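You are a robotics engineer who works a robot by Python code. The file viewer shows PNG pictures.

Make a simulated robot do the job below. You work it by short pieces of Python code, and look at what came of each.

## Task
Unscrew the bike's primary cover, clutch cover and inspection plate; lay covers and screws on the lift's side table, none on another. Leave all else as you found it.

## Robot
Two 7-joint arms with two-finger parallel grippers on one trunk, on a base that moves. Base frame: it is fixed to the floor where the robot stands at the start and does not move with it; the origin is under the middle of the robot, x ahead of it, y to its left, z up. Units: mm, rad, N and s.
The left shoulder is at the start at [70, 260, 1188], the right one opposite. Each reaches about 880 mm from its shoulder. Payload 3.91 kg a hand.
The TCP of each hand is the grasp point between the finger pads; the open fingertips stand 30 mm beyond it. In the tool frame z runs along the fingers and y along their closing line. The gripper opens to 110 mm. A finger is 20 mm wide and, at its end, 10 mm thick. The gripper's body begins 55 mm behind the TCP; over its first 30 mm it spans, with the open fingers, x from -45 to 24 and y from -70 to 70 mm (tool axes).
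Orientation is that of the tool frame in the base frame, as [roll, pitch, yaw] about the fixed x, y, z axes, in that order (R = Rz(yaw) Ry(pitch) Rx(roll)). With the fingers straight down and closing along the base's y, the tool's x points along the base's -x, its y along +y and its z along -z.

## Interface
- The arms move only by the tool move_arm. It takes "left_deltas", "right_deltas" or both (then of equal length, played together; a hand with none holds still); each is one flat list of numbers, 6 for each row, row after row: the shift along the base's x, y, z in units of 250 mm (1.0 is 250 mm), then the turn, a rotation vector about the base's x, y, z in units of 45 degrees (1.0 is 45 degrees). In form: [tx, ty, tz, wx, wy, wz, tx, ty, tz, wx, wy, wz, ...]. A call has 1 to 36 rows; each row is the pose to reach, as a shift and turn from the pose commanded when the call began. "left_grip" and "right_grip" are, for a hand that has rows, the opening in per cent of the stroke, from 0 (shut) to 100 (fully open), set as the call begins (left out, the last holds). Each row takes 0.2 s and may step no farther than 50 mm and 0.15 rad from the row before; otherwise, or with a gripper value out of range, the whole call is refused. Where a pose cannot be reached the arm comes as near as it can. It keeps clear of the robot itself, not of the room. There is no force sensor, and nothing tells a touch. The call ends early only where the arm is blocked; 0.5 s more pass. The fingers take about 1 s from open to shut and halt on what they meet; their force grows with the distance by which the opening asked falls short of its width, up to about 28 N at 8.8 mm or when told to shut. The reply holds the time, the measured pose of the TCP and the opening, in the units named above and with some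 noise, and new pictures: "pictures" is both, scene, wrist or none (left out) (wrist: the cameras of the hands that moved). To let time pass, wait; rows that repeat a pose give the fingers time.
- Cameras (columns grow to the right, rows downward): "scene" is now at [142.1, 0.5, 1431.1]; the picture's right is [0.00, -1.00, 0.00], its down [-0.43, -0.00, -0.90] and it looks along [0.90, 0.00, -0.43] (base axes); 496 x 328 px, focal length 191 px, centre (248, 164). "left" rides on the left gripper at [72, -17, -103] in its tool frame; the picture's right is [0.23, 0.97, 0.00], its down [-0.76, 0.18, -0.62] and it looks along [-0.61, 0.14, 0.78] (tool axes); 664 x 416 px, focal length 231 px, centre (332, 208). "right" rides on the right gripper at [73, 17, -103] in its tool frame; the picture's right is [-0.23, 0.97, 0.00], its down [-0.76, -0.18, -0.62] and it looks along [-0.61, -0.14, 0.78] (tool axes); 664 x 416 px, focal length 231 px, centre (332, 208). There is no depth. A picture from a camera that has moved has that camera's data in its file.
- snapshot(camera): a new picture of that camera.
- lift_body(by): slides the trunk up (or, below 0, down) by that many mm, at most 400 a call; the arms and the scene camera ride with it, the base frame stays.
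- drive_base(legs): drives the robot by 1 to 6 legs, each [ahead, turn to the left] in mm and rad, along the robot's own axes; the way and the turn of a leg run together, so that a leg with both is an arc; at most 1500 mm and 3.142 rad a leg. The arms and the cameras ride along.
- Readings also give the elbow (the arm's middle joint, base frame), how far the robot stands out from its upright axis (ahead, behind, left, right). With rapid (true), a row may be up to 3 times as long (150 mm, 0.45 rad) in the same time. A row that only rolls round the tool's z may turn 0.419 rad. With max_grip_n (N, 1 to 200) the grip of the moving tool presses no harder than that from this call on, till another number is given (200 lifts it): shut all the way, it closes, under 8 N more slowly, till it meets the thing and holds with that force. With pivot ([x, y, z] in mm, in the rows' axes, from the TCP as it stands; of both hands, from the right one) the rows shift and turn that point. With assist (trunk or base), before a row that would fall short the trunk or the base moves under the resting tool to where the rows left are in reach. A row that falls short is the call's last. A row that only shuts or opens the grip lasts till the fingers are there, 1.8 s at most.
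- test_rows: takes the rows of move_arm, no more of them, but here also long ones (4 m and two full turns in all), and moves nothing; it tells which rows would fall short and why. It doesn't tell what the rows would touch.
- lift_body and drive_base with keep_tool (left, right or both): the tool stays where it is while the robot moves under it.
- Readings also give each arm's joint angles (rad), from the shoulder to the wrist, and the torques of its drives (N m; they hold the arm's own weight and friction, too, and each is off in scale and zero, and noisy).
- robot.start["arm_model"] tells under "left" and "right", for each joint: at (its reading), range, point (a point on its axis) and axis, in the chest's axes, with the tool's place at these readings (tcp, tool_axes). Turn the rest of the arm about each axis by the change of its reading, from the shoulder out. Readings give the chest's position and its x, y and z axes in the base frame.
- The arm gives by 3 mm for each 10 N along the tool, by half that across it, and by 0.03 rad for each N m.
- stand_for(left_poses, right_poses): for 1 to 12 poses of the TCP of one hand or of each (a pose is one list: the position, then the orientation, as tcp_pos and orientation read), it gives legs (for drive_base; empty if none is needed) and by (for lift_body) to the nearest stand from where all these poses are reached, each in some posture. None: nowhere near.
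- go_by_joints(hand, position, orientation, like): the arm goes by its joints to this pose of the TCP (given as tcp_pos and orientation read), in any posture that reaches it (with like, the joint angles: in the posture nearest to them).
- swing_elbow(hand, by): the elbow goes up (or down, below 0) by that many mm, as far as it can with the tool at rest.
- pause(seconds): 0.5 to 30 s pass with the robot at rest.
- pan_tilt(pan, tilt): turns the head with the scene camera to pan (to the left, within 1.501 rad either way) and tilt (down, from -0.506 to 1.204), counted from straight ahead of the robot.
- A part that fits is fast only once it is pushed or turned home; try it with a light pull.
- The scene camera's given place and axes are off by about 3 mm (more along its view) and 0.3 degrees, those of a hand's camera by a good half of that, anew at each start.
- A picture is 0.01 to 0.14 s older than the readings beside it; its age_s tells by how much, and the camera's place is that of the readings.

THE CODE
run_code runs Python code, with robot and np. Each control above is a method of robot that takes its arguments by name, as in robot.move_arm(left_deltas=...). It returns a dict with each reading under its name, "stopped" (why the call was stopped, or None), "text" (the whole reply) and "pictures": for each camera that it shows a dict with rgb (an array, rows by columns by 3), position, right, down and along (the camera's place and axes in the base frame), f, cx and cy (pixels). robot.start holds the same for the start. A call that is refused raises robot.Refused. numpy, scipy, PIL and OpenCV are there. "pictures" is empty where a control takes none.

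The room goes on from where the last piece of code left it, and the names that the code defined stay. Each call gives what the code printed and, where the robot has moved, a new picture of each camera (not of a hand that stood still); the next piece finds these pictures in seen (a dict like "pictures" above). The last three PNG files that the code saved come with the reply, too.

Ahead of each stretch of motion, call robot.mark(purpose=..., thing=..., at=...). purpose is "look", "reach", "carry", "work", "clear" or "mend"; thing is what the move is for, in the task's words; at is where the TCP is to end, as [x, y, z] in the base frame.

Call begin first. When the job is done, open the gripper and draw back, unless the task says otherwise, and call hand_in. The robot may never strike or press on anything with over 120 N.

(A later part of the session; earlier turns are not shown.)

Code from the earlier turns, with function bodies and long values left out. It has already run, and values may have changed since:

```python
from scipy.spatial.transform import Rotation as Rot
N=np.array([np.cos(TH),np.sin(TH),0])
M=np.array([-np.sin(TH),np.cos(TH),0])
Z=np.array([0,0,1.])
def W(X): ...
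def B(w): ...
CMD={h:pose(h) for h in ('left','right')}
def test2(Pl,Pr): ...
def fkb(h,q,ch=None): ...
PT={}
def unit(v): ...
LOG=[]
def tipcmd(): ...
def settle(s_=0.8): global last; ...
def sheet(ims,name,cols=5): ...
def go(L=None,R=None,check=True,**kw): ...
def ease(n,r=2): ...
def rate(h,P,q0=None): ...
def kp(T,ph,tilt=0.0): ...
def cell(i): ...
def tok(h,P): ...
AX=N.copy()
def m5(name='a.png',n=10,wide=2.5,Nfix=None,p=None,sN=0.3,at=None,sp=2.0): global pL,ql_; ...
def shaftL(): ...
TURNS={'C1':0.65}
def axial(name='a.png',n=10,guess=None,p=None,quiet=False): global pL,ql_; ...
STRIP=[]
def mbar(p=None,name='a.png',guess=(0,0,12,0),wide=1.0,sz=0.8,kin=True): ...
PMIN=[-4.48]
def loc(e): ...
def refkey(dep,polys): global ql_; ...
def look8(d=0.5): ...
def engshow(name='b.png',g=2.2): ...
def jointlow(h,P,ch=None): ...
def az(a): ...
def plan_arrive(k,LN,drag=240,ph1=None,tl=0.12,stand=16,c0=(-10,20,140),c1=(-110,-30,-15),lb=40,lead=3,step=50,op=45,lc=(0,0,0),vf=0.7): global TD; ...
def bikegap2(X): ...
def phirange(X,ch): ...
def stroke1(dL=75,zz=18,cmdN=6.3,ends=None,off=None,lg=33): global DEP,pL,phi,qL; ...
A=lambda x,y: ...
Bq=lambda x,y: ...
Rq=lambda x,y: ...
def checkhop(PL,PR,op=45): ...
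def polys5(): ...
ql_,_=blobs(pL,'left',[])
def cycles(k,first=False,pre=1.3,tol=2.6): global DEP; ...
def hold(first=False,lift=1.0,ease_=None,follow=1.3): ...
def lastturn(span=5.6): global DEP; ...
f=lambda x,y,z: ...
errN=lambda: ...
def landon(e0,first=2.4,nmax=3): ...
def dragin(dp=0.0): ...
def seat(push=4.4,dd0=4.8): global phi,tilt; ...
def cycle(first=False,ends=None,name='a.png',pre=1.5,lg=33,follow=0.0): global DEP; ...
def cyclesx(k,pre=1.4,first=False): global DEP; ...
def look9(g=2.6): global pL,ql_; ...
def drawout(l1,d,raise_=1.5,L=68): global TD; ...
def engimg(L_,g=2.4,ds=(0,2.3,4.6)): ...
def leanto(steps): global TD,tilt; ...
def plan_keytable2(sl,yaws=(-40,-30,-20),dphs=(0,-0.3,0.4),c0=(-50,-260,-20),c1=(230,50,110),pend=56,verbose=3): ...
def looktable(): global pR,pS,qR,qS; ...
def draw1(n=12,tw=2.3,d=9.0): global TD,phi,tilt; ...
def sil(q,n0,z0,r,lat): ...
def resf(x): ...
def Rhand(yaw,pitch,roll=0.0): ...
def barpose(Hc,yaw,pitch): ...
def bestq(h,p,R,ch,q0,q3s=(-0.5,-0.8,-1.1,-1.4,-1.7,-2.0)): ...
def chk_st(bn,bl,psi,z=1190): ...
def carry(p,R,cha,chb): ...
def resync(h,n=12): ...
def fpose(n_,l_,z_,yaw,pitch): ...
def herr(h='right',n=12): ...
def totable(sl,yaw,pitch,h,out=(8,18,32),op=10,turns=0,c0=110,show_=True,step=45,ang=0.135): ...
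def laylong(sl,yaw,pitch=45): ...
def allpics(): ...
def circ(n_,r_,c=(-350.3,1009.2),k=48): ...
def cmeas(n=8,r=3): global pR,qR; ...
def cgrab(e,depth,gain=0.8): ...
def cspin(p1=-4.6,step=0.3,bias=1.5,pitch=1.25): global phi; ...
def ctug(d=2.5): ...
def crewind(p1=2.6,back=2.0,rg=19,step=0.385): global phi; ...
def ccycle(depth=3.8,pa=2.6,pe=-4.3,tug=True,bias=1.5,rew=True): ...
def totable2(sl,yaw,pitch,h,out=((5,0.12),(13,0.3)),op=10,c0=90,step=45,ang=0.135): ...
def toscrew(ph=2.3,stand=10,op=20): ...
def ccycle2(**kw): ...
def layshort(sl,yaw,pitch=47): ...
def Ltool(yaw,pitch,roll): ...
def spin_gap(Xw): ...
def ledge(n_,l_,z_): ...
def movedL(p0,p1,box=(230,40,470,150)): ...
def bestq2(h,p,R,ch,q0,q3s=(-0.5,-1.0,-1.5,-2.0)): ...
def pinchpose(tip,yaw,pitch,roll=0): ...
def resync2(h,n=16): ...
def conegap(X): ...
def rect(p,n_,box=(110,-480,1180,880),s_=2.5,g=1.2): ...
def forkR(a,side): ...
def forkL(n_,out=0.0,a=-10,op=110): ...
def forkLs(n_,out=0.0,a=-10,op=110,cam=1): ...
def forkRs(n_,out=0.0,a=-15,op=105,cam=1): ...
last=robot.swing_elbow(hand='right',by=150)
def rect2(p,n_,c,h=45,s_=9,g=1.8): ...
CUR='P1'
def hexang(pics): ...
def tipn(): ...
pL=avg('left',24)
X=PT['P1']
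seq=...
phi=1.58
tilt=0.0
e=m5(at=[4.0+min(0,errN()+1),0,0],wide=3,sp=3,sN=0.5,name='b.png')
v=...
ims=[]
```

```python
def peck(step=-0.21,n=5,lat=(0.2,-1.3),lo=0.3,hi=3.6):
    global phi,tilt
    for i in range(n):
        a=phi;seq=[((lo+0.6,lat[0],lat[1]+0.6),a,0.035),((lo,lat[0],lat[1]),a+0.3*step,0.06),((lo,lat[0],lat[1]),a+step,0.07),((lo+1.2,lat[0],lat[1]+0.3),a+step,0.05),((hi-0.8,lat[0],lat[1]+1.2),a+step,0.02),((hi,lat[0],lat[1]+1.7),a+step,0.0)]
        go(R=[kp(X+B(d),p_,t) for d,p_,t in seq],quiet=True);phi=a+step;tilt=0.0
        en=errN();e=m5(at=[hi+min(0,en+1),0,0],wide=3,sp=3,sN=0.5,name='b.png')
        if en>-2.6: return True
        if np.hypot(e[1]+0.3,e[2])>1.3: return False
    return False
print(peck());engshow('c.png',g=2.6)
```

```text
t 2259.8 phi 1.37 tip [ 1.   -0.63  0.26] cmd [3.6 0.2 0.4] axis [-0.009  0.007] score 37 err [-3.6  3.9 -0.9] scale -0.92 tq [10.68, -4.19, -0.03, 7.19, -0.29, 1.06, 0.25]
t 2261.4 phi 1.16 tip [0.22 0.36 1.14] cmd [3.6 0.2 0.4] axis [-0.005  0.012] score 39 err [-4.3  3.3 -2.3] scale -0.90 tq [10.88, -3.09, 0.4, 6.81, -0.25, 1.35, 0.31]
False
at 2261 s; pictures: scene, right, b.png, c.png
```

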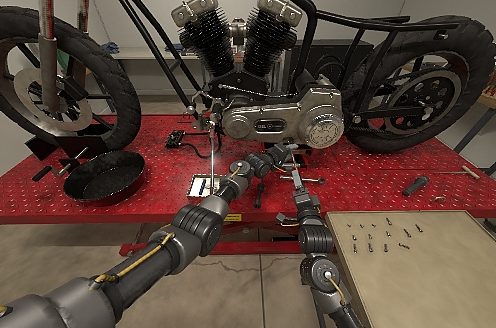

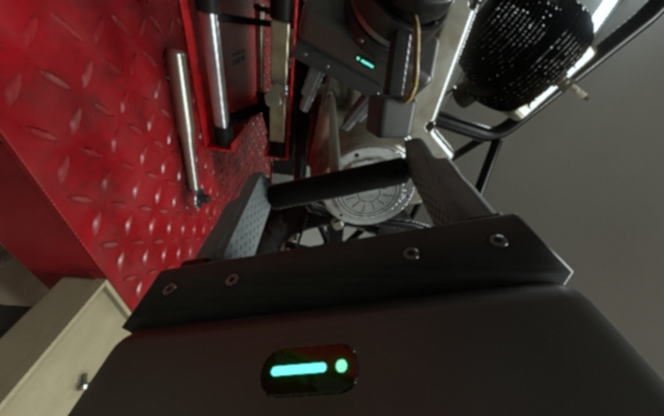

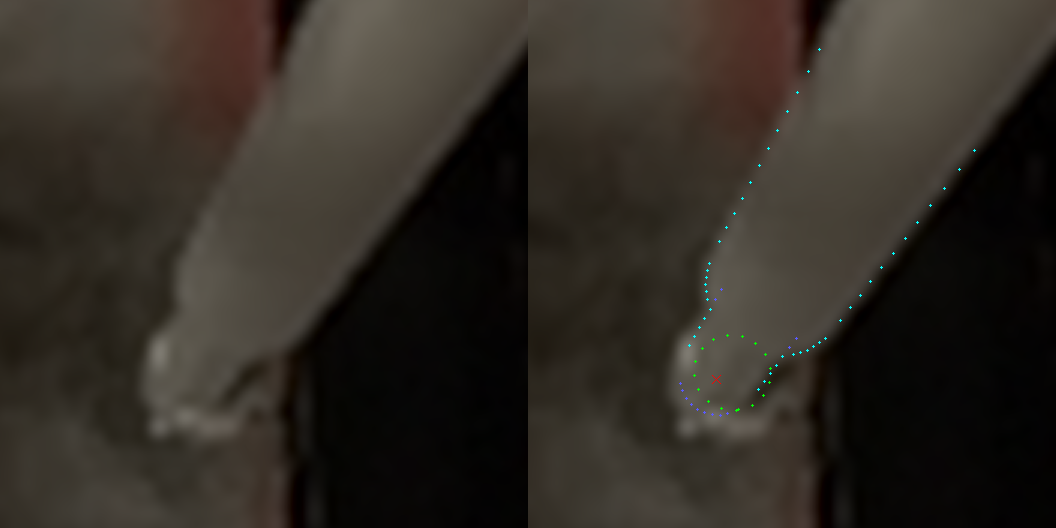

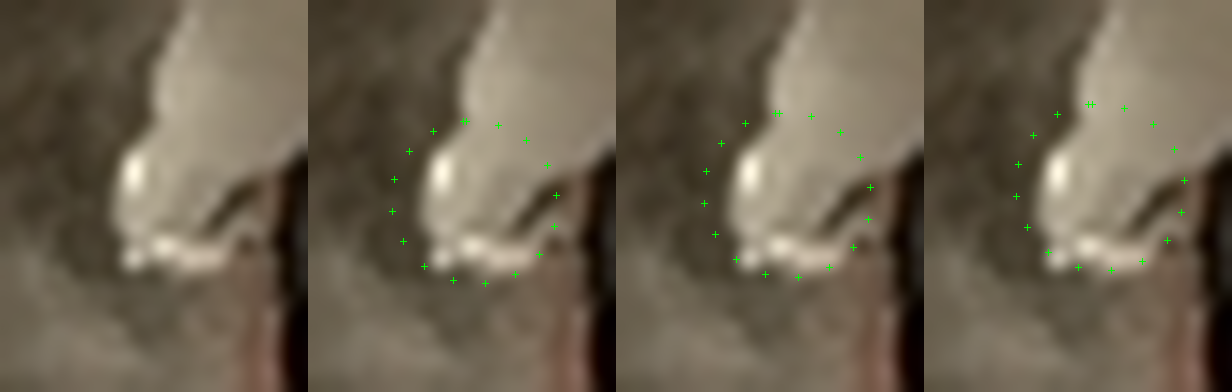

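```python
seq=[((2.2,0.2,0.2),0.03),((1.2,0.0,-0.2),0.07),((0.8,-0.3,-0.8),0.11),((0.8,-0.6,-2.0),0.12),((0.9,-0.8,-3.4),0.12),((0.9,-0.8,-4.6),0.12)]
go(R=[kp(X+B(d),phi,t) for d,t in seq],quiet=True);tilt=0.12;settle(0.5)
e=m5(at=[0.6,0,0],wide=3,sp=3,sN=0.3,name='b.png');print(loc(e));engshow('c.png',g=2.6)
```

```text
t 2263.6 phi 1.16 tip [ 0.58 -0.18  0.92] cmd [ 0.9 -0.8 -4.6] axis [0.003 0.142] score 32 err [-0.5  2.2 -0.6] scale -0.51 tq [8.88, -3.13, -0.03, 6.86, 0.14, 0.46, 0.28]
[0.58 0.18 0.92]
at 2264 s; pictures: scene, right, b.png, c.png
```

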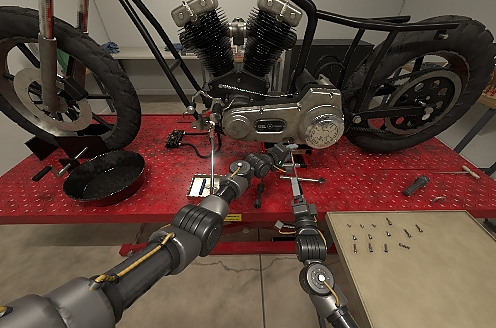

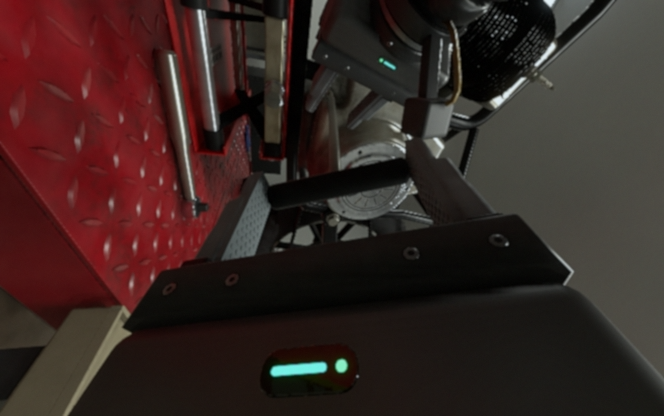

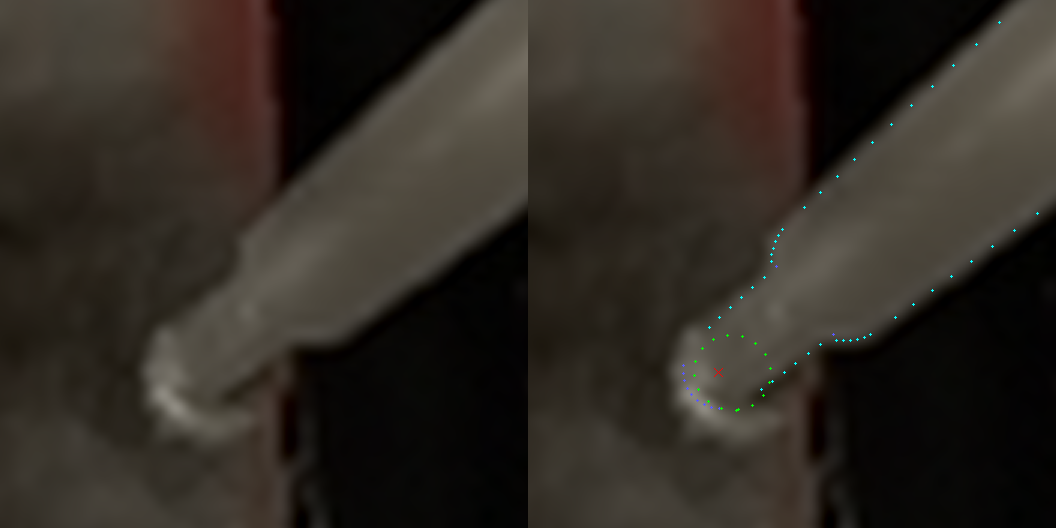

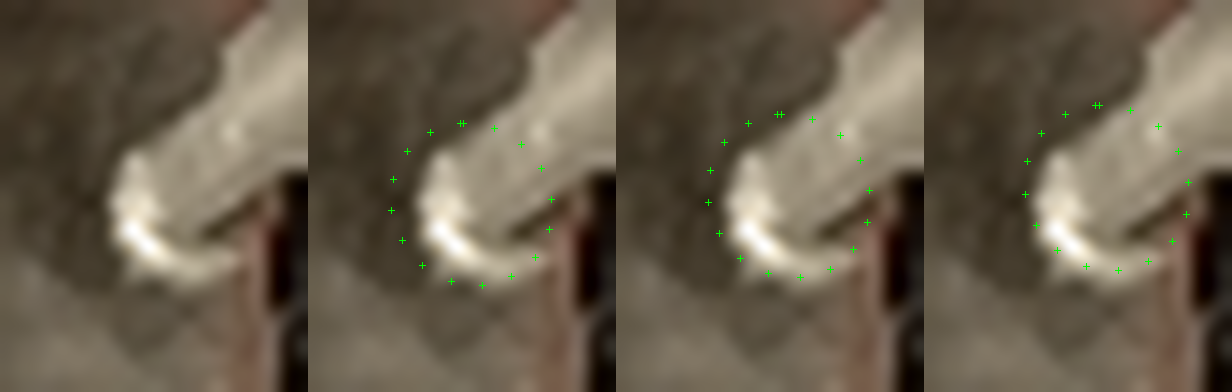

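```python
go(R=[kp(X+B(d),phi,tilt) for d in ([0.3,-0.8,-4.8],[-0.1,-0.7,-4.9])],quiet=True);settle(0.5)
e=m5(at=[0.6,0,0],wide=3,sp=3,sN=0.3,name='b.png');print(loc(e));engshow('c.png',g=2.6)
```

```text
t 2264.7 phi 1.16 tip [ 0.58 -0.27 -0.94] cmd [-0.1 -0.7 -4.9] axis [0.002 0.136] score 33 err [ 0.4  2.4 -0.8] scale -0.26 tq [8.68, -2.72, -0.31, 7.21, -0.13, 0.77, 0.29]
[ 0.58  0.27 -0.94]
at 2265 s; pictures: scene, b.png, c.png
```

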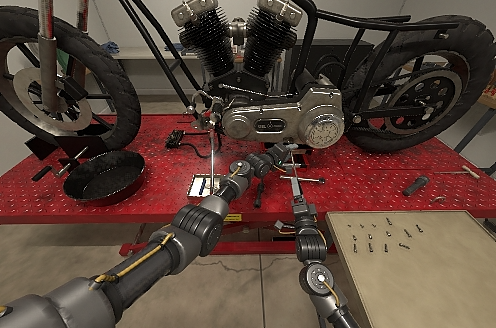

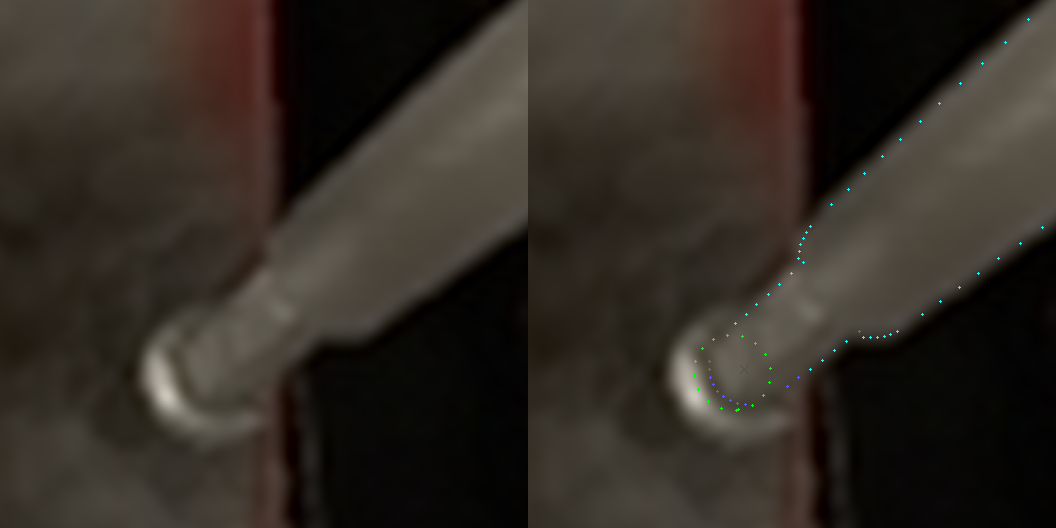

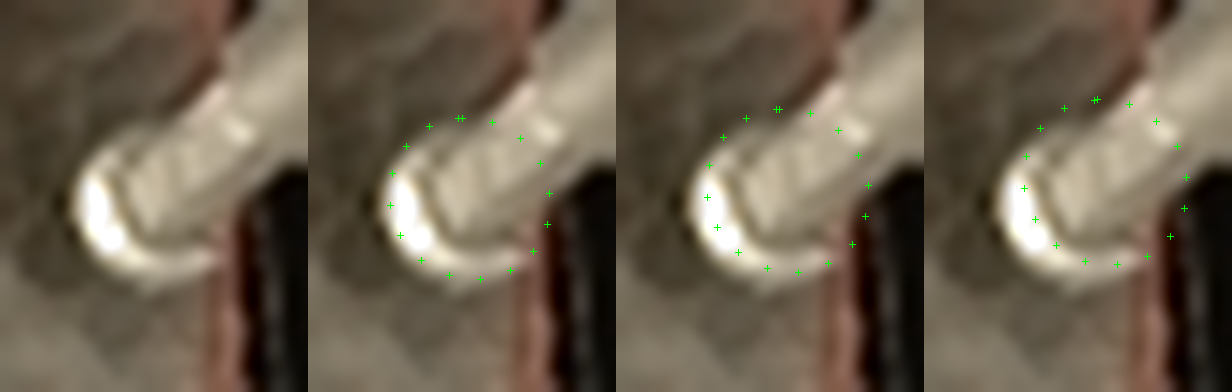

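```python
seq=[((0.8,-0.7,-4.9),0,0.115),((1.6,-0.7,-4.8),0.03,0.10),((2.4,-0.7,-4.7),-0.02,0.08),((3.2,-0.7,-4.6),0.03,0.06),((3.9,-0.7,-4.4),0.0,0.045)]
go(R=[kp(X+B(d),phi+a,t) for d,a,t in seq],quiet=True);tilt=0.045;settle(0.5)
print(herr()[0].round(1),errN());e=m5(at=[3.9+min(0,errN()+1),0,0],wide=3,sp=3,sN=0.5,name='b.png');print(loc(e));engshow('c.png',g=2.6)
```

```text
[-5.   3.4  1.2] -3.7473595606010734
t 2266.6 phi 1.16 tip [ 1.09 -0.37 -1.18] cmd [ 3.9 -0.7 -4.4] axis [-0.002  0.064] score 35 err [-3.7  3.9 -0.7] scale -0.98 tq [10.23, -3.23, 0.34, 6.53, -0.14, 0.68, 0.27]
[ 1.09  0.37 -1.18]
at 2267 s; pictures: scene, right, b.png, c.png
```

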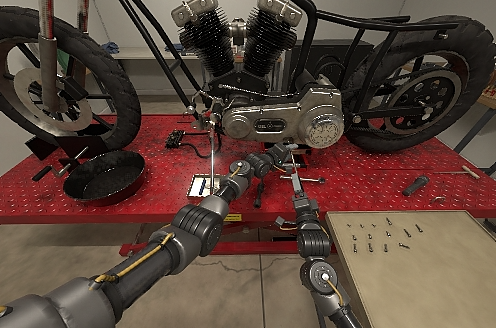

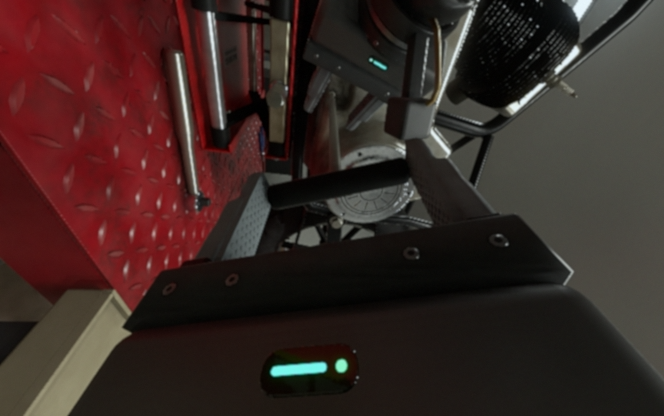

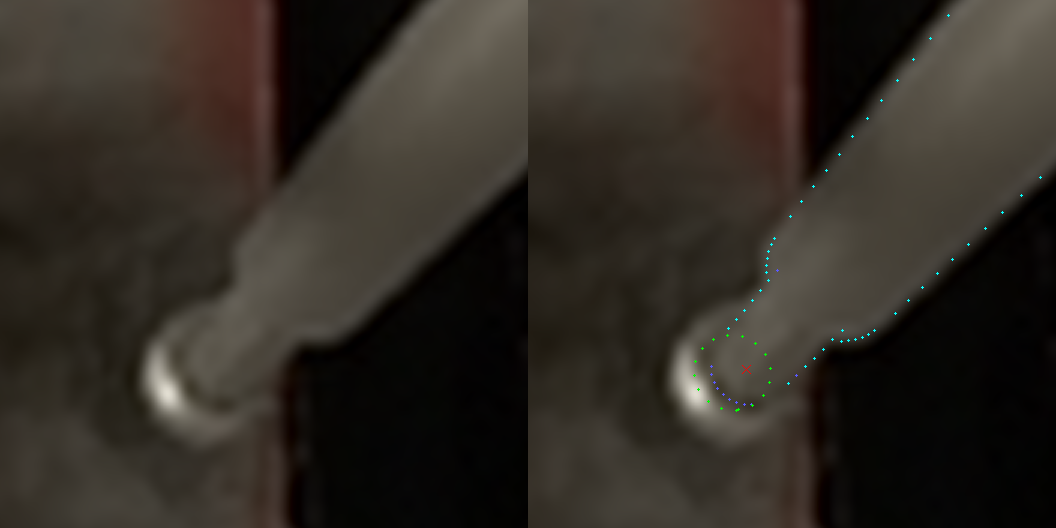

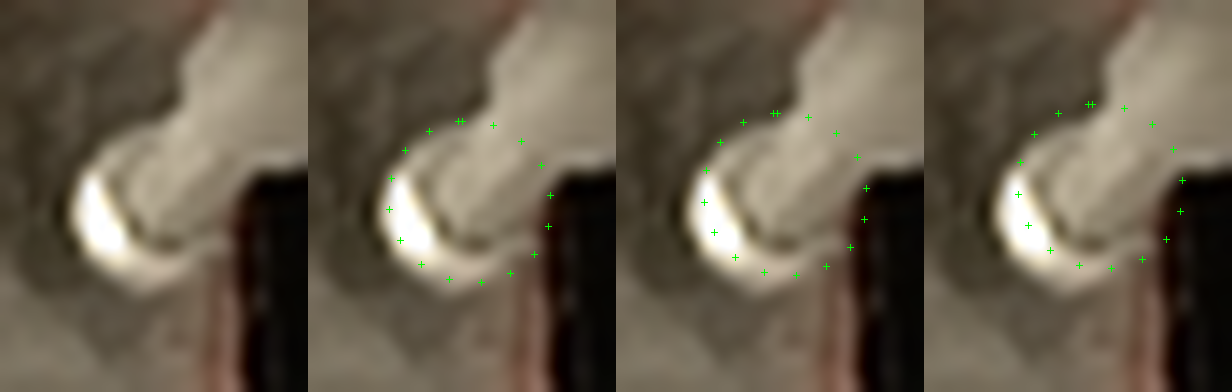

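```python
seq=[((2.8,-0.7,-4.3),-0.03,0.05),((2.0,-0.7,-4.2),-0.08,0.055)]+[((2.0+0.9*t,-0.7,-4.1+0.6*t),-0.08-0.5*t,0.055-0.02*t) for t in np.linspace(0.2,1,5)]+[((3.8,-0.7,-3.3),-0.6,0.03)]
go(R=[kp(X+B(d),phi+a,t) for d,a,t in seq],quiet=True);tilt=0.03;phi-=0.6;settle(0.5)
print(herr()[0].round(1),errN());e=m5(at=[3.8+min(0,errN()+0.5),0,0],wide=3,sp=3,sN=0.5,name='b.png');print(loc(e));engshow('c.png',g=2.6)
```

```text
[-4.7  2.7  2.5] -3.1559337415581012
t 2269.0 phi 0.56 tip [ 1.11 -0.58 -0.57] cmd [ 3.8 -0.7 -3.3] axis [-0.001  0.044] score 34 err [-3.2  1.5 -1.3] scale -0.90 tq [10.87, -2.43, 0.97, 6.66, -0.34, 1.0, 0.3]
[ 1.11  0.58 -0.57]
at 2269 s; pictures: scene, right, b.png, c.png
```

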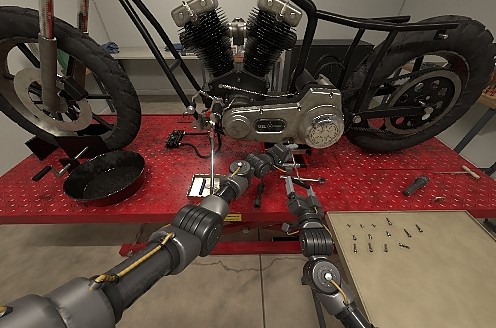

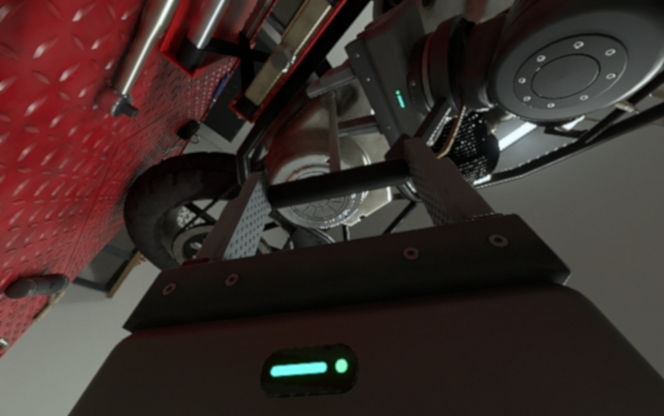

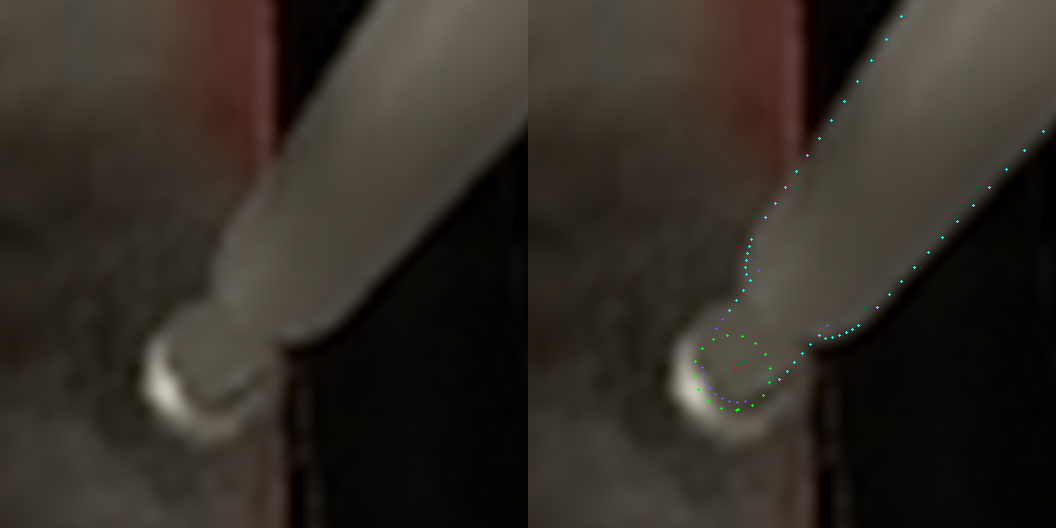

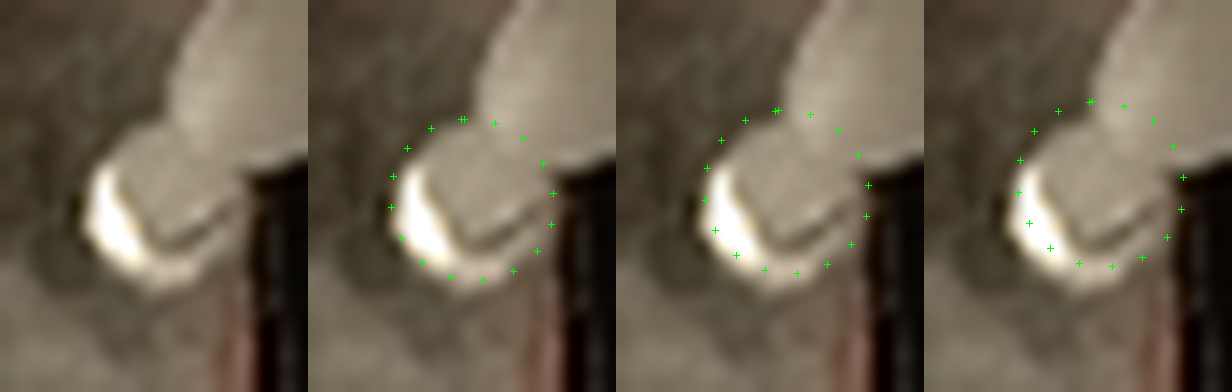

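```python
def posefrom(r,h='right'):
    return np.array(r[h+'_tcp_pos']),Rot.from_euler('xyz',r[h+'_orientation']).as_matrix()
print([k for k in last.keys()])
for l in LOG:
    if l.get('cur')=='P1' or (l.get('cur')=='P2' and l['t']<1815):
        p,R=posefrom(l['r']);pc,Rc=l['cmd'];Xk=PT[l['cur']]
        pf=fkb('right',np.array(l['r']['right_joint angles']))[0] if l['t']>2200 else p
        print(l['cur'],l['t'],'phi %.2f'%l['phi'],'cmd hand n %.1f'%((pc-Xk)@N+257.9*(Rc[:,2]@N)),'meas %.1f'%((p-Xk)@N+257.9*(Rc[:,2]@N)),'fk %.1f'%((pf-Xk)@N+257.9*(Rc[:,2]@N)),'img',W(l['T']-Xk).round(1),'tq',np.round(l['r']['right_joint torques'],1)[:4])
```

```text
['stopped', 'text', 'time', 'left_tcp_pos', 'left_orientation', 'left_gripper_width', 'left_joint angles', 'left_joint torques', 'left_elbow', 'right_tcp_pos', 'right_orientation', 'right_gripper_width', 'right_joint angles', 'right_joint torques', 'right_elbow', 'trunk travel left (down, up)', 'robot x, y, heading', 'stands out', 'chest position', 'chest axes', 'head pan, tilt', 'pictures']
P1 1284.5 phi 1.62 cmd hand n -3.6 meas -6.5 fk -6.5 img [-9.9 -1.1  2.1] tq [12.  -3.1  4.   5.5]
P1 1284.5 phi 1.62 cmd hand n -3.6 meas -6.5 fk -6.5 img [-10.7  -0.8   2.5] tq [12.  -3.1  4.   5.5]
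P1 1286.2 phi 1.62 cmd hand n 9.7 meas 9.7 fk 9.7 img [2.6 2.1 2.6] tq [12.6 -3.8  4.2  5.2]
P1 1287.3 phi 1.62 cmd hand n 13.3 meas 10.4 fk 10.4 img [7.1 0.7 1. ] tq [14.2 -5.4  5.6  4.6]
P1 1288.8 phi 1.62 cmd hand n 12.7 meas 9.5 fk 9.5 img [7.6 0.6 0.7] tq [13.  -3.9  4.7  4. ]
P1 1290.1 phi 1.62 cmd hand n 11.3 meas 11.1 fk 11.1 img [7.6 0.5 0.1] tq [11.2 -3.1  3.3  4.3]
P1 1292.2 phi 1.59 cmd hand n 16.7 meas 13.6 fk 13.6 img [11.   0.3 -0.3] tq [13.2 -5.3  4.6  4.7]
P1 1297.4 phi -3.25 cmd hand n 15.2 meas 13.4 fk 13.4 img [11.7 -0.   0.1] tq [15.1 -3.8  5.4  2.4]
P1 1309.9 phi -3.25 cmd hand n 16.2 meas 13.5 fk 13.5 img [10.1  0.1 -0.1] tq [15.  -4.3  5.5  3.1]
P1 1322.5 phi -3.25 cmd hand n 16.1 meas 14.3 fk 14.3 img [ 8.8  0.1 -0.1] tq [14.8 -4.6  5.8  2.7]
P1 1335.9 phi -3.25 cmd hand n 14.8 meas 11.8 fk 11.8 img [ 7.9  0.4 -0.4] tq [14.6 -3.5  5.5  2.8]
P1 1350.5 phi -3.25 cmd hand n 13.9 meas 9.8 fk 9.8 img [ 6.7  0.4 -0.3] tq [14.2 -3.7  5.3  2.9]
P1 1363.1 phi -3.25 cmd hand n 12.7 meas 10.2 fk 10.2 img [ 5.9  0.5 -0.4] tq [14.1 -4.   5.2  3.6]
P2 1799.7 phi 1.59 cmd hand n -13.8 meas -13.6 fk -13.6 img [-18.6   0.9   1.2] tq [13.8 -0.3  5.   4.5]
P2 1801.4 phi 1.59 cmd hand n 0.4 meas 0.7 fk 0.7 img [-4.5  1.3  1.3] tq [14.3 -0.7  5.1  4.3]
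P2 1802.8 phi 1.59 cmd hand n 6.0 meas 2.9 fk 2.9 img [0.3 0.6 1.7] tq [15.4 -2.   6.   3.7]
P2 1804.4 phi 1.59 cmd hand n 6.3 meas 4.2 fk 4.2 img [0.8 0.5 0.9] tq [14.5 -1.   5.2  3.2]
P2 1806.4 phi 1.59 cmd hand n 5.2 meas 5.5 fk 5.5 img [ 0.8  0.5 -0.5] tq [12.8 -0.4  4.   3.4]
P2 1808.3 phi 1.56 cmd hand n 10.6 meas 7.2 fk 7.2 img [ 4.5  0.6 -0.7] tq [14.2 -2.5  5.   4. ]
P2 1812.8 phi -3.75 cmd hand n 8.5 meas 5.9 fk 5.9 img [ 2.7 -0.   0. ] tq [16.9 -1.8  5.9  0.7]
P1 2234.3 phi 2.75 cmd hand n -19.6 meas -18.1 fk -19.5 img [-18.6   2.9  -1. ] tq [ 7.  -5.2 -2.9  7.9]
P1 2236.0 phi 2.75 cmd hand n -5.6 meas -5.6 fk -6.4 img [-4.5 -2.   1.2] tq [ 7.2 -5.9 -3.   7.9]
P1 2237.4 phi 2.75 cmd hand n 0.0 meas -1.6 fk -3.1 img [0.3 0.  2.8] tq [ 8.8 -6.  -2.8  7.8]
P1 2238.8 phi 3.08 cmd hand n 0.2 meas -2.4 fk -2.7 img [ 0.3 -1.6  1.6] tq [ 8.7 -6.  -3.2  7.3]
P1 2240.4 phi 3.08 cmd hand n 0.5 meas -0.5 fk -2.1 img [ 0.8 -1.7  1. ] tq [ 8.3 -5.9 -3.2  7.1]
P1 2241.9 phi 3.08 cmd hand n -3.5 meas -2.9 fk -4.2 img [-2.2  0.8 -0.5] tq [ 7.5 -5.7 -3.   7.9]
P1 2243.1 phi 3.08 cmd hand n -3.4 meas -3.2 fk -4.9 img [-2.2 -0.2 -0.7] tq [ 7.7 -5.3 -2.9  7.9]
P1 2244.2 phi 3.08 cmd hand n 1.2 meas -2.1 fk -2.1 img [ 0.6  0.3 -0.8] tq [ 9.6 -5.3 -2.4  7.7]
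P1 2246.3 phi 3.03 cmd hand n 6.1 meas 0.1 fk -0.5 img [ 3.4  0.7 -0.7] tq [11.4 -6.  -2.2  5.9]
P1 2249.1 phi 1.93 cmd hand n 2.5 meas -1.8 fk -1.5 img [ 0.8 -0.4  1.9] tq [10.5 -4.2 -0.9  7.5]
P1 2251.7 phi 2.00 cmd hand n 1.0 meas -0.8 fk -1.3 img [ 0.8 -1.1  2.3] tq [ 8.6 -4.7 -1.3  6.4]
P1 2252.8 phi 2.00 cmd hand n -0.2 meas -0.9 fk -1.6 img [ 0.6 -0.4 -0.9] tq [ 9.  -5.  -1.8  7. ]
P1 2255.8 phi 1.40 cmd hand n 3.6 meas -1.6 fk -1.1 img [-0.3 -0.2  0.1] tq [10.7 -3.9 -0.3  6.9]
P1 2255.8 phi 1.40 cmd hand n 3.6 meas -1.6 fk -1.1 img [-0.2 -0.3  0.1] tq [10.7 -3.9 -0.3  6.9]
P1 2258.2 phi 1.58 cmd hand n 3.9 meas -1.2 fk -0.4 img [-0.1 -0.5 -0.3] tq [11.4 -4.2  0.   7.1]
P1 2259.8 phi 1.37 cmd hand n 3.5 meas -0.1 fk -0.6 img [ 1.  -0.6  0.3] tq [10.7 -4.2 -0.   7.2]
P1 2261.4 phi 1.16 cmd hand n 3.5 meas -0.9 fk -0.5 img [0.2 0.4 1.1] tq [10.9 -3.1  0.4  6.8]
P1 2263.6 phi 1.16 cmd hand n 0.3 meas -0.2 fk -0.9 img [ 0.6 -0.2  0.9] tq [ 8.9 -3.1 -0.   6.9]
P1 2264.7 phi 1.16 cmd hand n -0.7 meas -0.3 fk -1.4 img [ 0.6 -0.3 -0.9] tq [ 8.7 -2.7 -0.3  7.2]
P1 2266.6 phi 1.16 cmd hand n 3.6 meas -0.2 fk -0.7 img [ 1.1 -0.4 -1.2] tq [10.2 -3.2  0.3  6.5]
P1 2269.0 phi 0.56 cmd hand n 3.7 meas 0.5 fk -0.2 img [ 1.1 -0.6 -0.6] tq [10.9 -2.4  1.   6.7]
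at 2269 s; pictures: none, as the robot has not moved
```

```python
seq=[((2.4,-0.6,-3.9),0.0,0.05),((1.2,-0.5,-4.2),-0.02,0.07),((0.9,-0.5,-4.4),-0.08,0.075)]+[((0.9+1.0*t,-0.5,-4.4+0.2*t),-0.08-0.52*t,0.075-0.015*t) for t in np.linspace(1/6,1,6)]+[((2.9,-0.5,-4.0),-0.6,0.05),((3.8,-0.5,-3.8),-0.58,0.035)]
go(R=[kp(X+B(d),phi+a,t) for d,a,t in seq],quiet=True);tilt=0.035;phi-=0.58;settle(0.5)
def fkn(): 
    pc,Rc=CMD['right'];return (fkb('right',np.array(last['right_joint angles']))[0]-PT[CUR])@N+257.9*(Rc[:,2]@N)
print(herr()[0].round(1),errN(),'fk %.1f'%fkn());e=m5(at=[fkn()+0.5,0,0],wide=3,sp=3,sN=0.5,name='b.png');print(loc(e));engshow('c.png',g=2.6)
```

```text
[-4.1  4.1 -1.2] -3.702059237011013 fk -0.9
t 2272.0 phi -0.02 tip [-0.49  1.52 -0.14] cmd [ 3.8 -0.5 -3.8] axis [0.006 0.056] score 37 err [-3.7  3.3 -1. ] scale -0.94 tq [11.5, -2.3, 1.61, 6.79, -0.44, 1.18, 0.25]
[-0.49 -1.52 -0.14]
at 2272 s; pictures: scene, right, b.png, c.png
```

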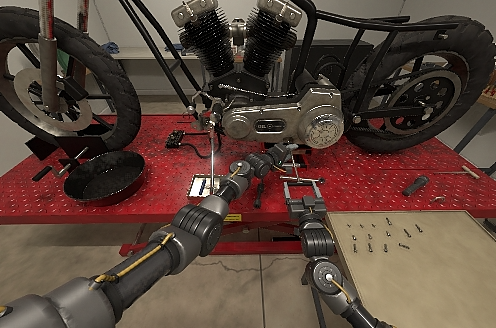

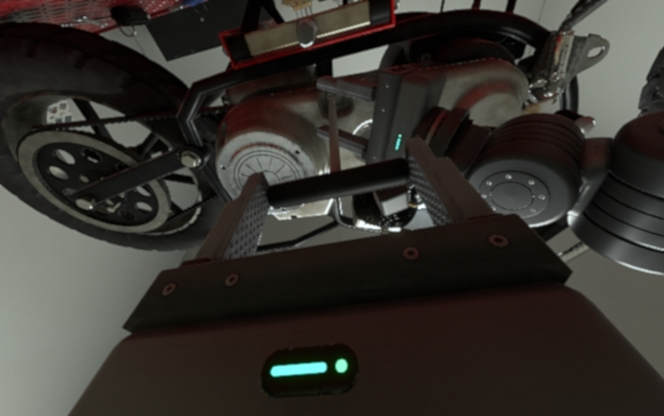

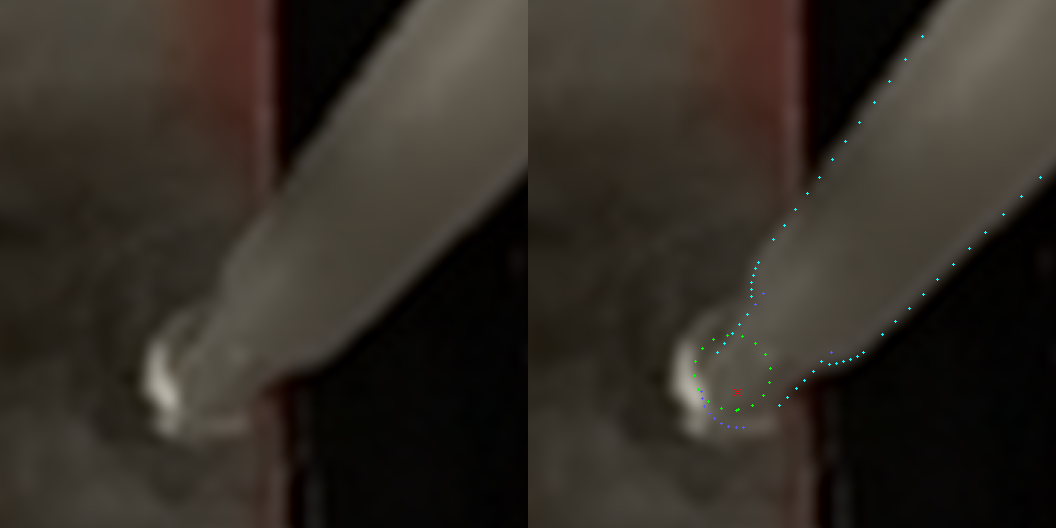

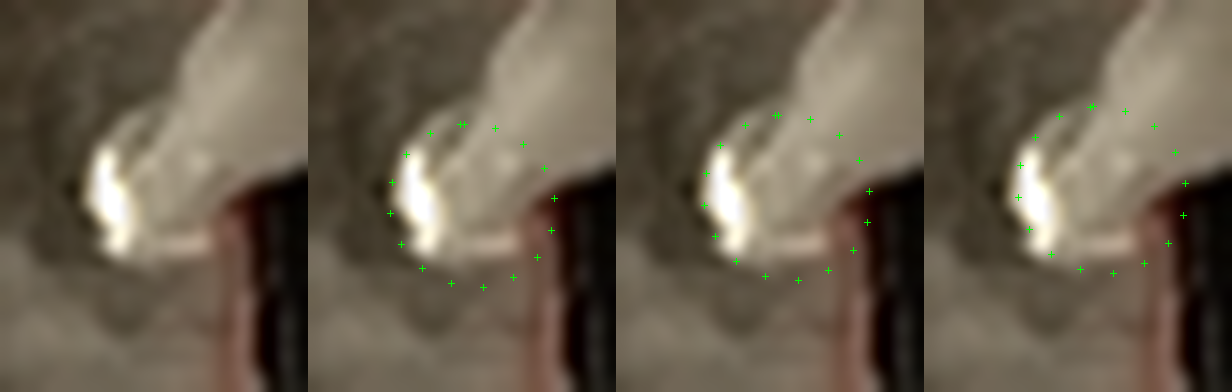

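```python
TD=unit(0.9*M+0.42*Z)
def kp2(T,ph,lean):
    global TD
    sv=TD;t=np.linalg.norm(lean)
    if t>1e-6: TD=lean/t
    o=kp(T,ph,t);TD=sv;return o
l0=0.035*Z;l1=0.15*TD
seq=[((2.4,-0.5,-3.7),0.04,0.2),((1.4,-0.5,-3.5),0.13,0.45),((1.0,-0.6,-3.4),0.23,0.72),((0.8,-1.2,-3.5),0.32,0.92),((0.8,-2.8,-4.0),0.34,1),((0.9,-4.8,-4.6),0.34,1),((0.7,-6.6,-5.0),0.34,1),((0.2,-7.2,-5.2),0.34,1)]
go(R=[kp2(X+B(d),a,l0+(l1-l0)*t) for d,a,t in seq],quiet=True);tilt=0.15;phi=0.34;settle(0.5)
print(errN(),'fk %.1f'%fkn());e=m5(at=[0.5,0,0],wide=3,sp=3,sN=0.3,name='b.png');engshow('c.png',g=2.6)
```

```text
1.9053508880624768 fk 0.1
t 2274.4 phi 0.34 tip [ 0.48 -0.15 -1.12] cmd [ 0.2 -7.2 -5.2] axis [0.165 0.08 ] score 36 err [ 1.9  3.6 -0.5] scale 0.05 tq [8.67, 3.36, 3.44, 6.27, 2.75, 0.58, 0.29]
at 2274 s; pictures: scene, right, b.png, c.png
```

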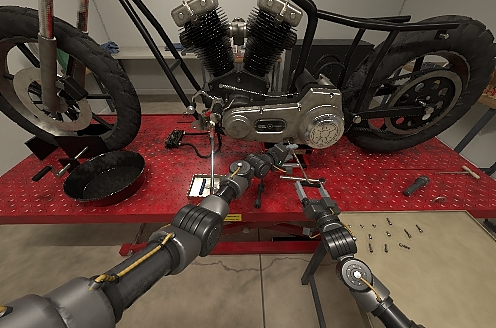

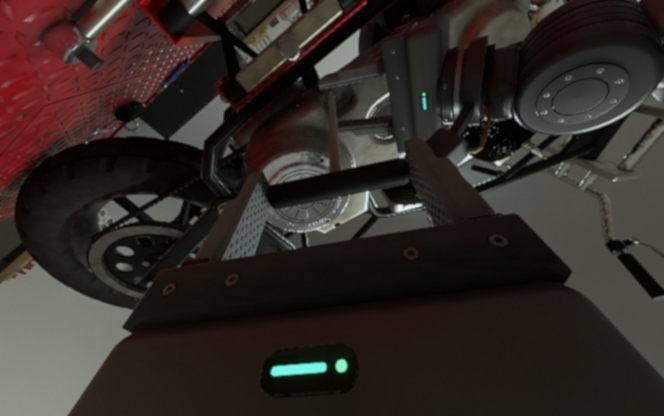

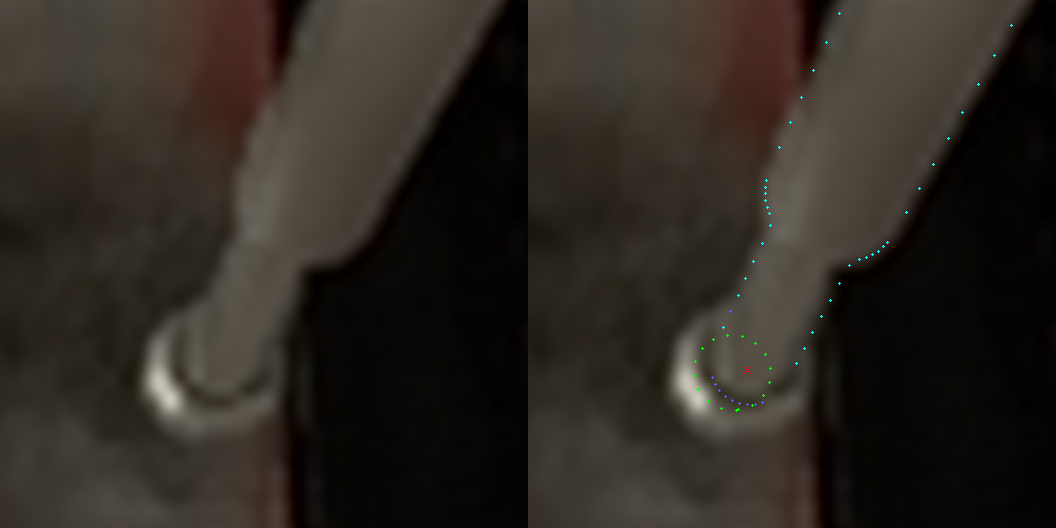

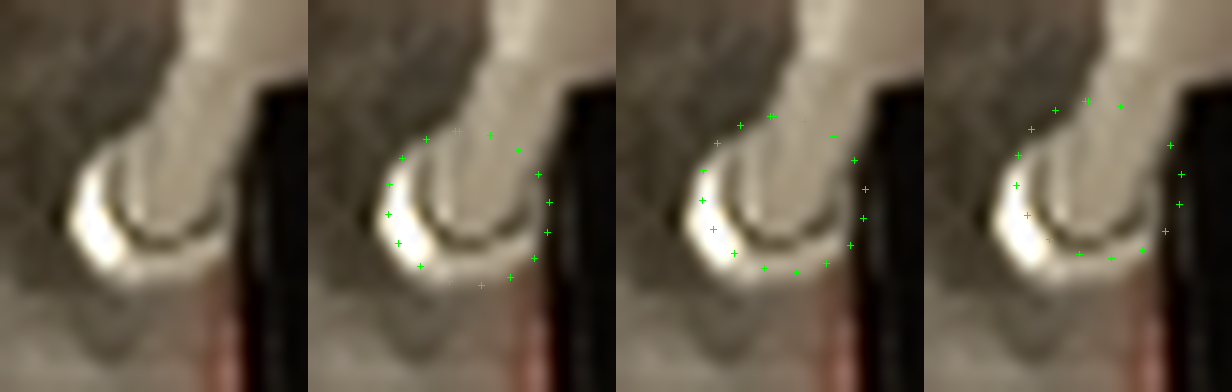

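```python
seq=[((1.2,-7.0,-5.1),0.34,0.14),((2.0,-6.8,-5.0),0.38,0.12),((2.8,-6.4,-4.9),0.43,0.10),((3.4,-5.9,-4.7),0.36,0.075),((4.0,-5.4,-4.5),0.27,0.055),((4.6,-4.8,-4.3),0.22,0.04),((5.0,-4.4,-4.1),0.28,0.03)]
go(R=[kp(X+B(d),a,t) for d,a,t in seq],quiet=True);tilt=0.03;phi=0.28;settle(0.5)
print(herr()[0].round(1),errN(),'fk %.1f'%fkn());e=m5(at=[fkn()+0.5,0,0],wide=3,sp=3,sN=0.5,name='b.png');engshow('c.png',g=2.6)
```

```text
[-0.9  4.5 -0.9] -0.7825945467040732 fk 3.8
t 2276.7 phi 0.28 tip [ 4.23 -0.05 -0.95] cmd [ 5.  -4.4 -4.1] axis [0.044 0.03 ] score 39 err [-0.8  2.6 -1.3] scale -0.27 tq [9.24, -0.32, 2.1, 6.49, 1.38, 0.83, 0.28]
at 2277 s; pictures: scene, right, b.png, c.png
```

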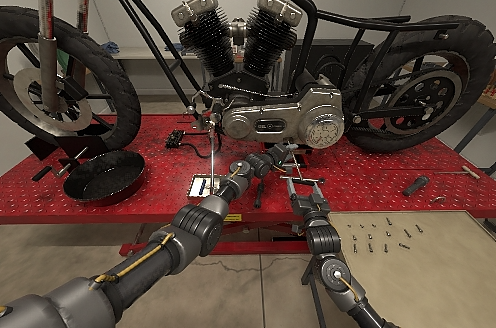

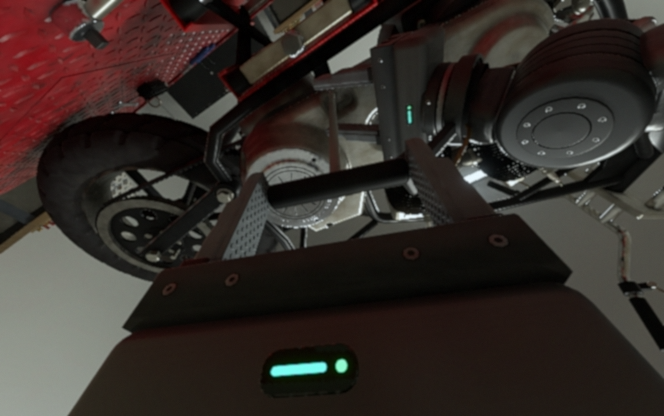

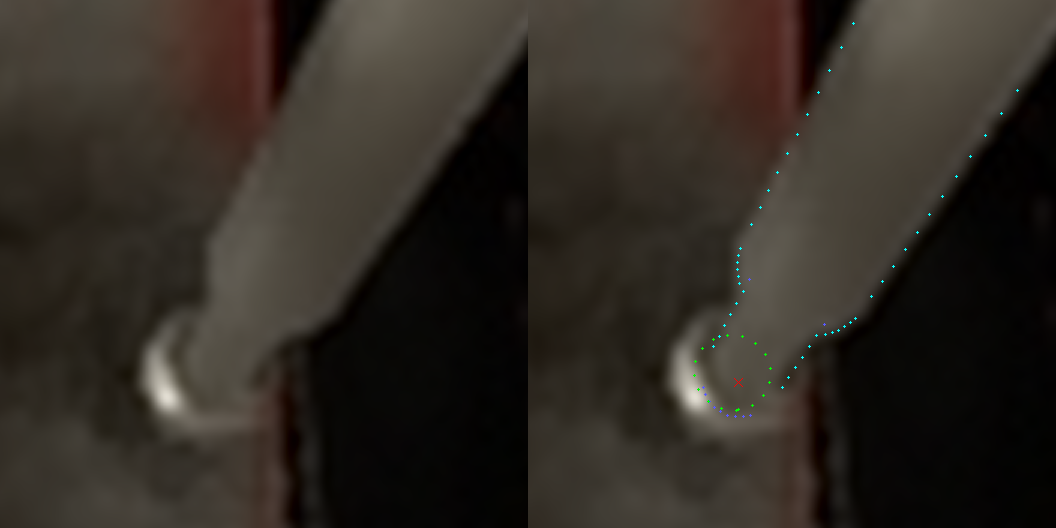

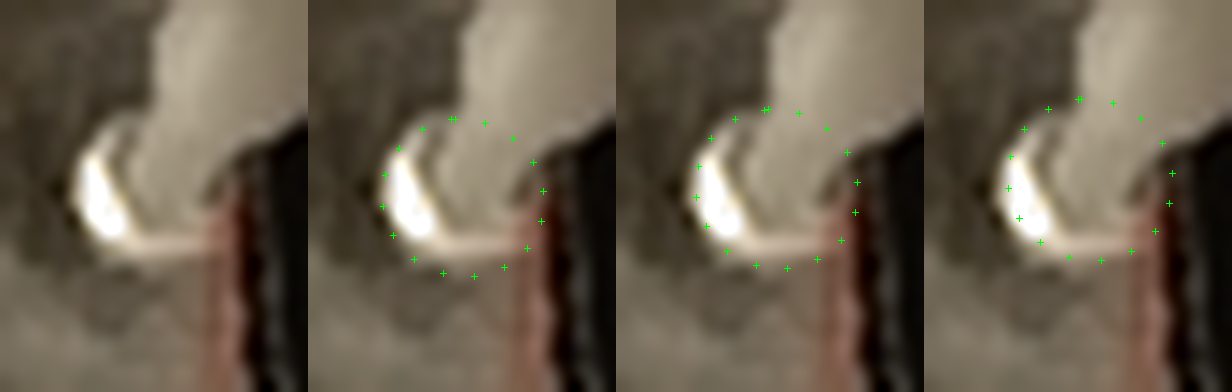

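```python
LOG[-1]['a']=AX.copy();shaftL();print(W(AX),np.round(last['right_joint angles'],2),np.round(last['left_joint angles'],2))
for end in (-2.95,-3.05,-3.15,-3.25,-3.35,-3.5):
    P=[kp(X+6*N,phi+(end-phi)*t,0) for t in ease(12,2)];print(end,tok('right',P))
for end in (3.0,3.1,3.2,3.3,3.4):
    P=[kp(X+6*N,phi+(end-phi)*t,0) for t in ease(12,2)];print(end,tok('right',P))
```

```text
shaft in left tool [ 0.  -0.4 12.8] [-0.766 -0.004  0.643] tip is 66 ahead
[ 1. -0.  0.] [ 0.15  0.25 -0.61  1.92  0.51 -0.4   0.38] [ 0.9  -0.3  -0.23  0.65 -0.42 -0.21  1.4 ]
-2.95 True
-3.05 True
-3.15 True
-3.25 True
-3.35 False
-3.5 False
3.0 True
3.1 True
3.2 True
3.3 False
3.4 False
at 2277 s; pictures: scene
```

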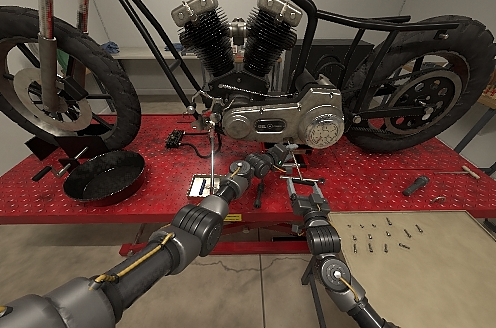

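```python
robot.mark(purpose='work',thing='primary cover screw P1',at=[float(x) for x in kp(X+5*N,-3.2)[0]])
PMIN[0]=-3.2;T0=tipcmd();p0=phi;end=-3.2
P=[kp(T0+(X+B([6.2,0,-1.0])-T0)*min(1,3.5*t+0.1)-0.6*t*N,p0+(end-p0)*t,tilt*(1-min(1,5*t+0.3))) for t in ease(12,2)]
pl0,Rl=CMD['left'];pn=pl0-0.4*Rl[:,1]+(12.8-17)*Rl[:,2];pn=pn+((pl0-pn)@N)*N;PL=[(pl0+(pn-pl0)*t,Rl) for t in ease(4,1)]
print(W(pn-pl0).round(1),test2(PL,P)[:200],rate('right',P))
go(R=P,L=PL,lg=33,rapid=True,quiet=True);phi=end;tilt=0.0;TURNS['P1']=5.77+(p0-end)/2/np.pi;settle(0.5);print('fk %.1f'%fkn(),errN(),last['right_joint torques'],last['right_gripper_width'])
for g in ((-5,-1,24,0),(0,-1,19,0)):
    try: print(mbar(None,'b.png',guess=g,wide=0.8));break
    except Exception as ex: print('mbar',ex)
e=m5(at=[fkn()+0.5,0,-0.9],wide=3,sp=3,sN=0.5,name='c.png');shaftL()
```

```text
[-0.   3.   1.2] every row is in reach {'n': 12, 'err': np.float64(0.0), 'marg': np.float64(0.01), 'travel': np.float64(4.1), 'maxstep': np.float64(0.43), 'q': array([ 0.68,  0.46, -1.5 ,  1.91,  1.34, -0.69, -3.  ])}
fk 3.8 -2.237392755005963 [12.95, 0.14, 4.66, 3.78, 0.6, 0.91, 0.24] 89.6
 bar [-0.   0.1 13. ] turn 0.018 score 29;(array([-0.043,  0.08 , 13.032]), np.float64(0.01817471711848053))
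weak match -0.009804729458807619
t 2280.7 phi -3.20 tip [ 4.34 -1.15 -0.78] cmd [ 5.6  0.  -1. ] axis [-0.007  0.003] score 30 err [-2.2  1.7 -1.2] scale 1.54 tq [12.95, 0.14, 4.66, 3.78, 0.6, 0.91, 0.24]
shaft in left tool [ 0.  -0.5 13.7] [-0.763 -0.008  0.647] tip is 65 ahead
at 2281 s; pictures: scene, right, left, b.png, c.png
```

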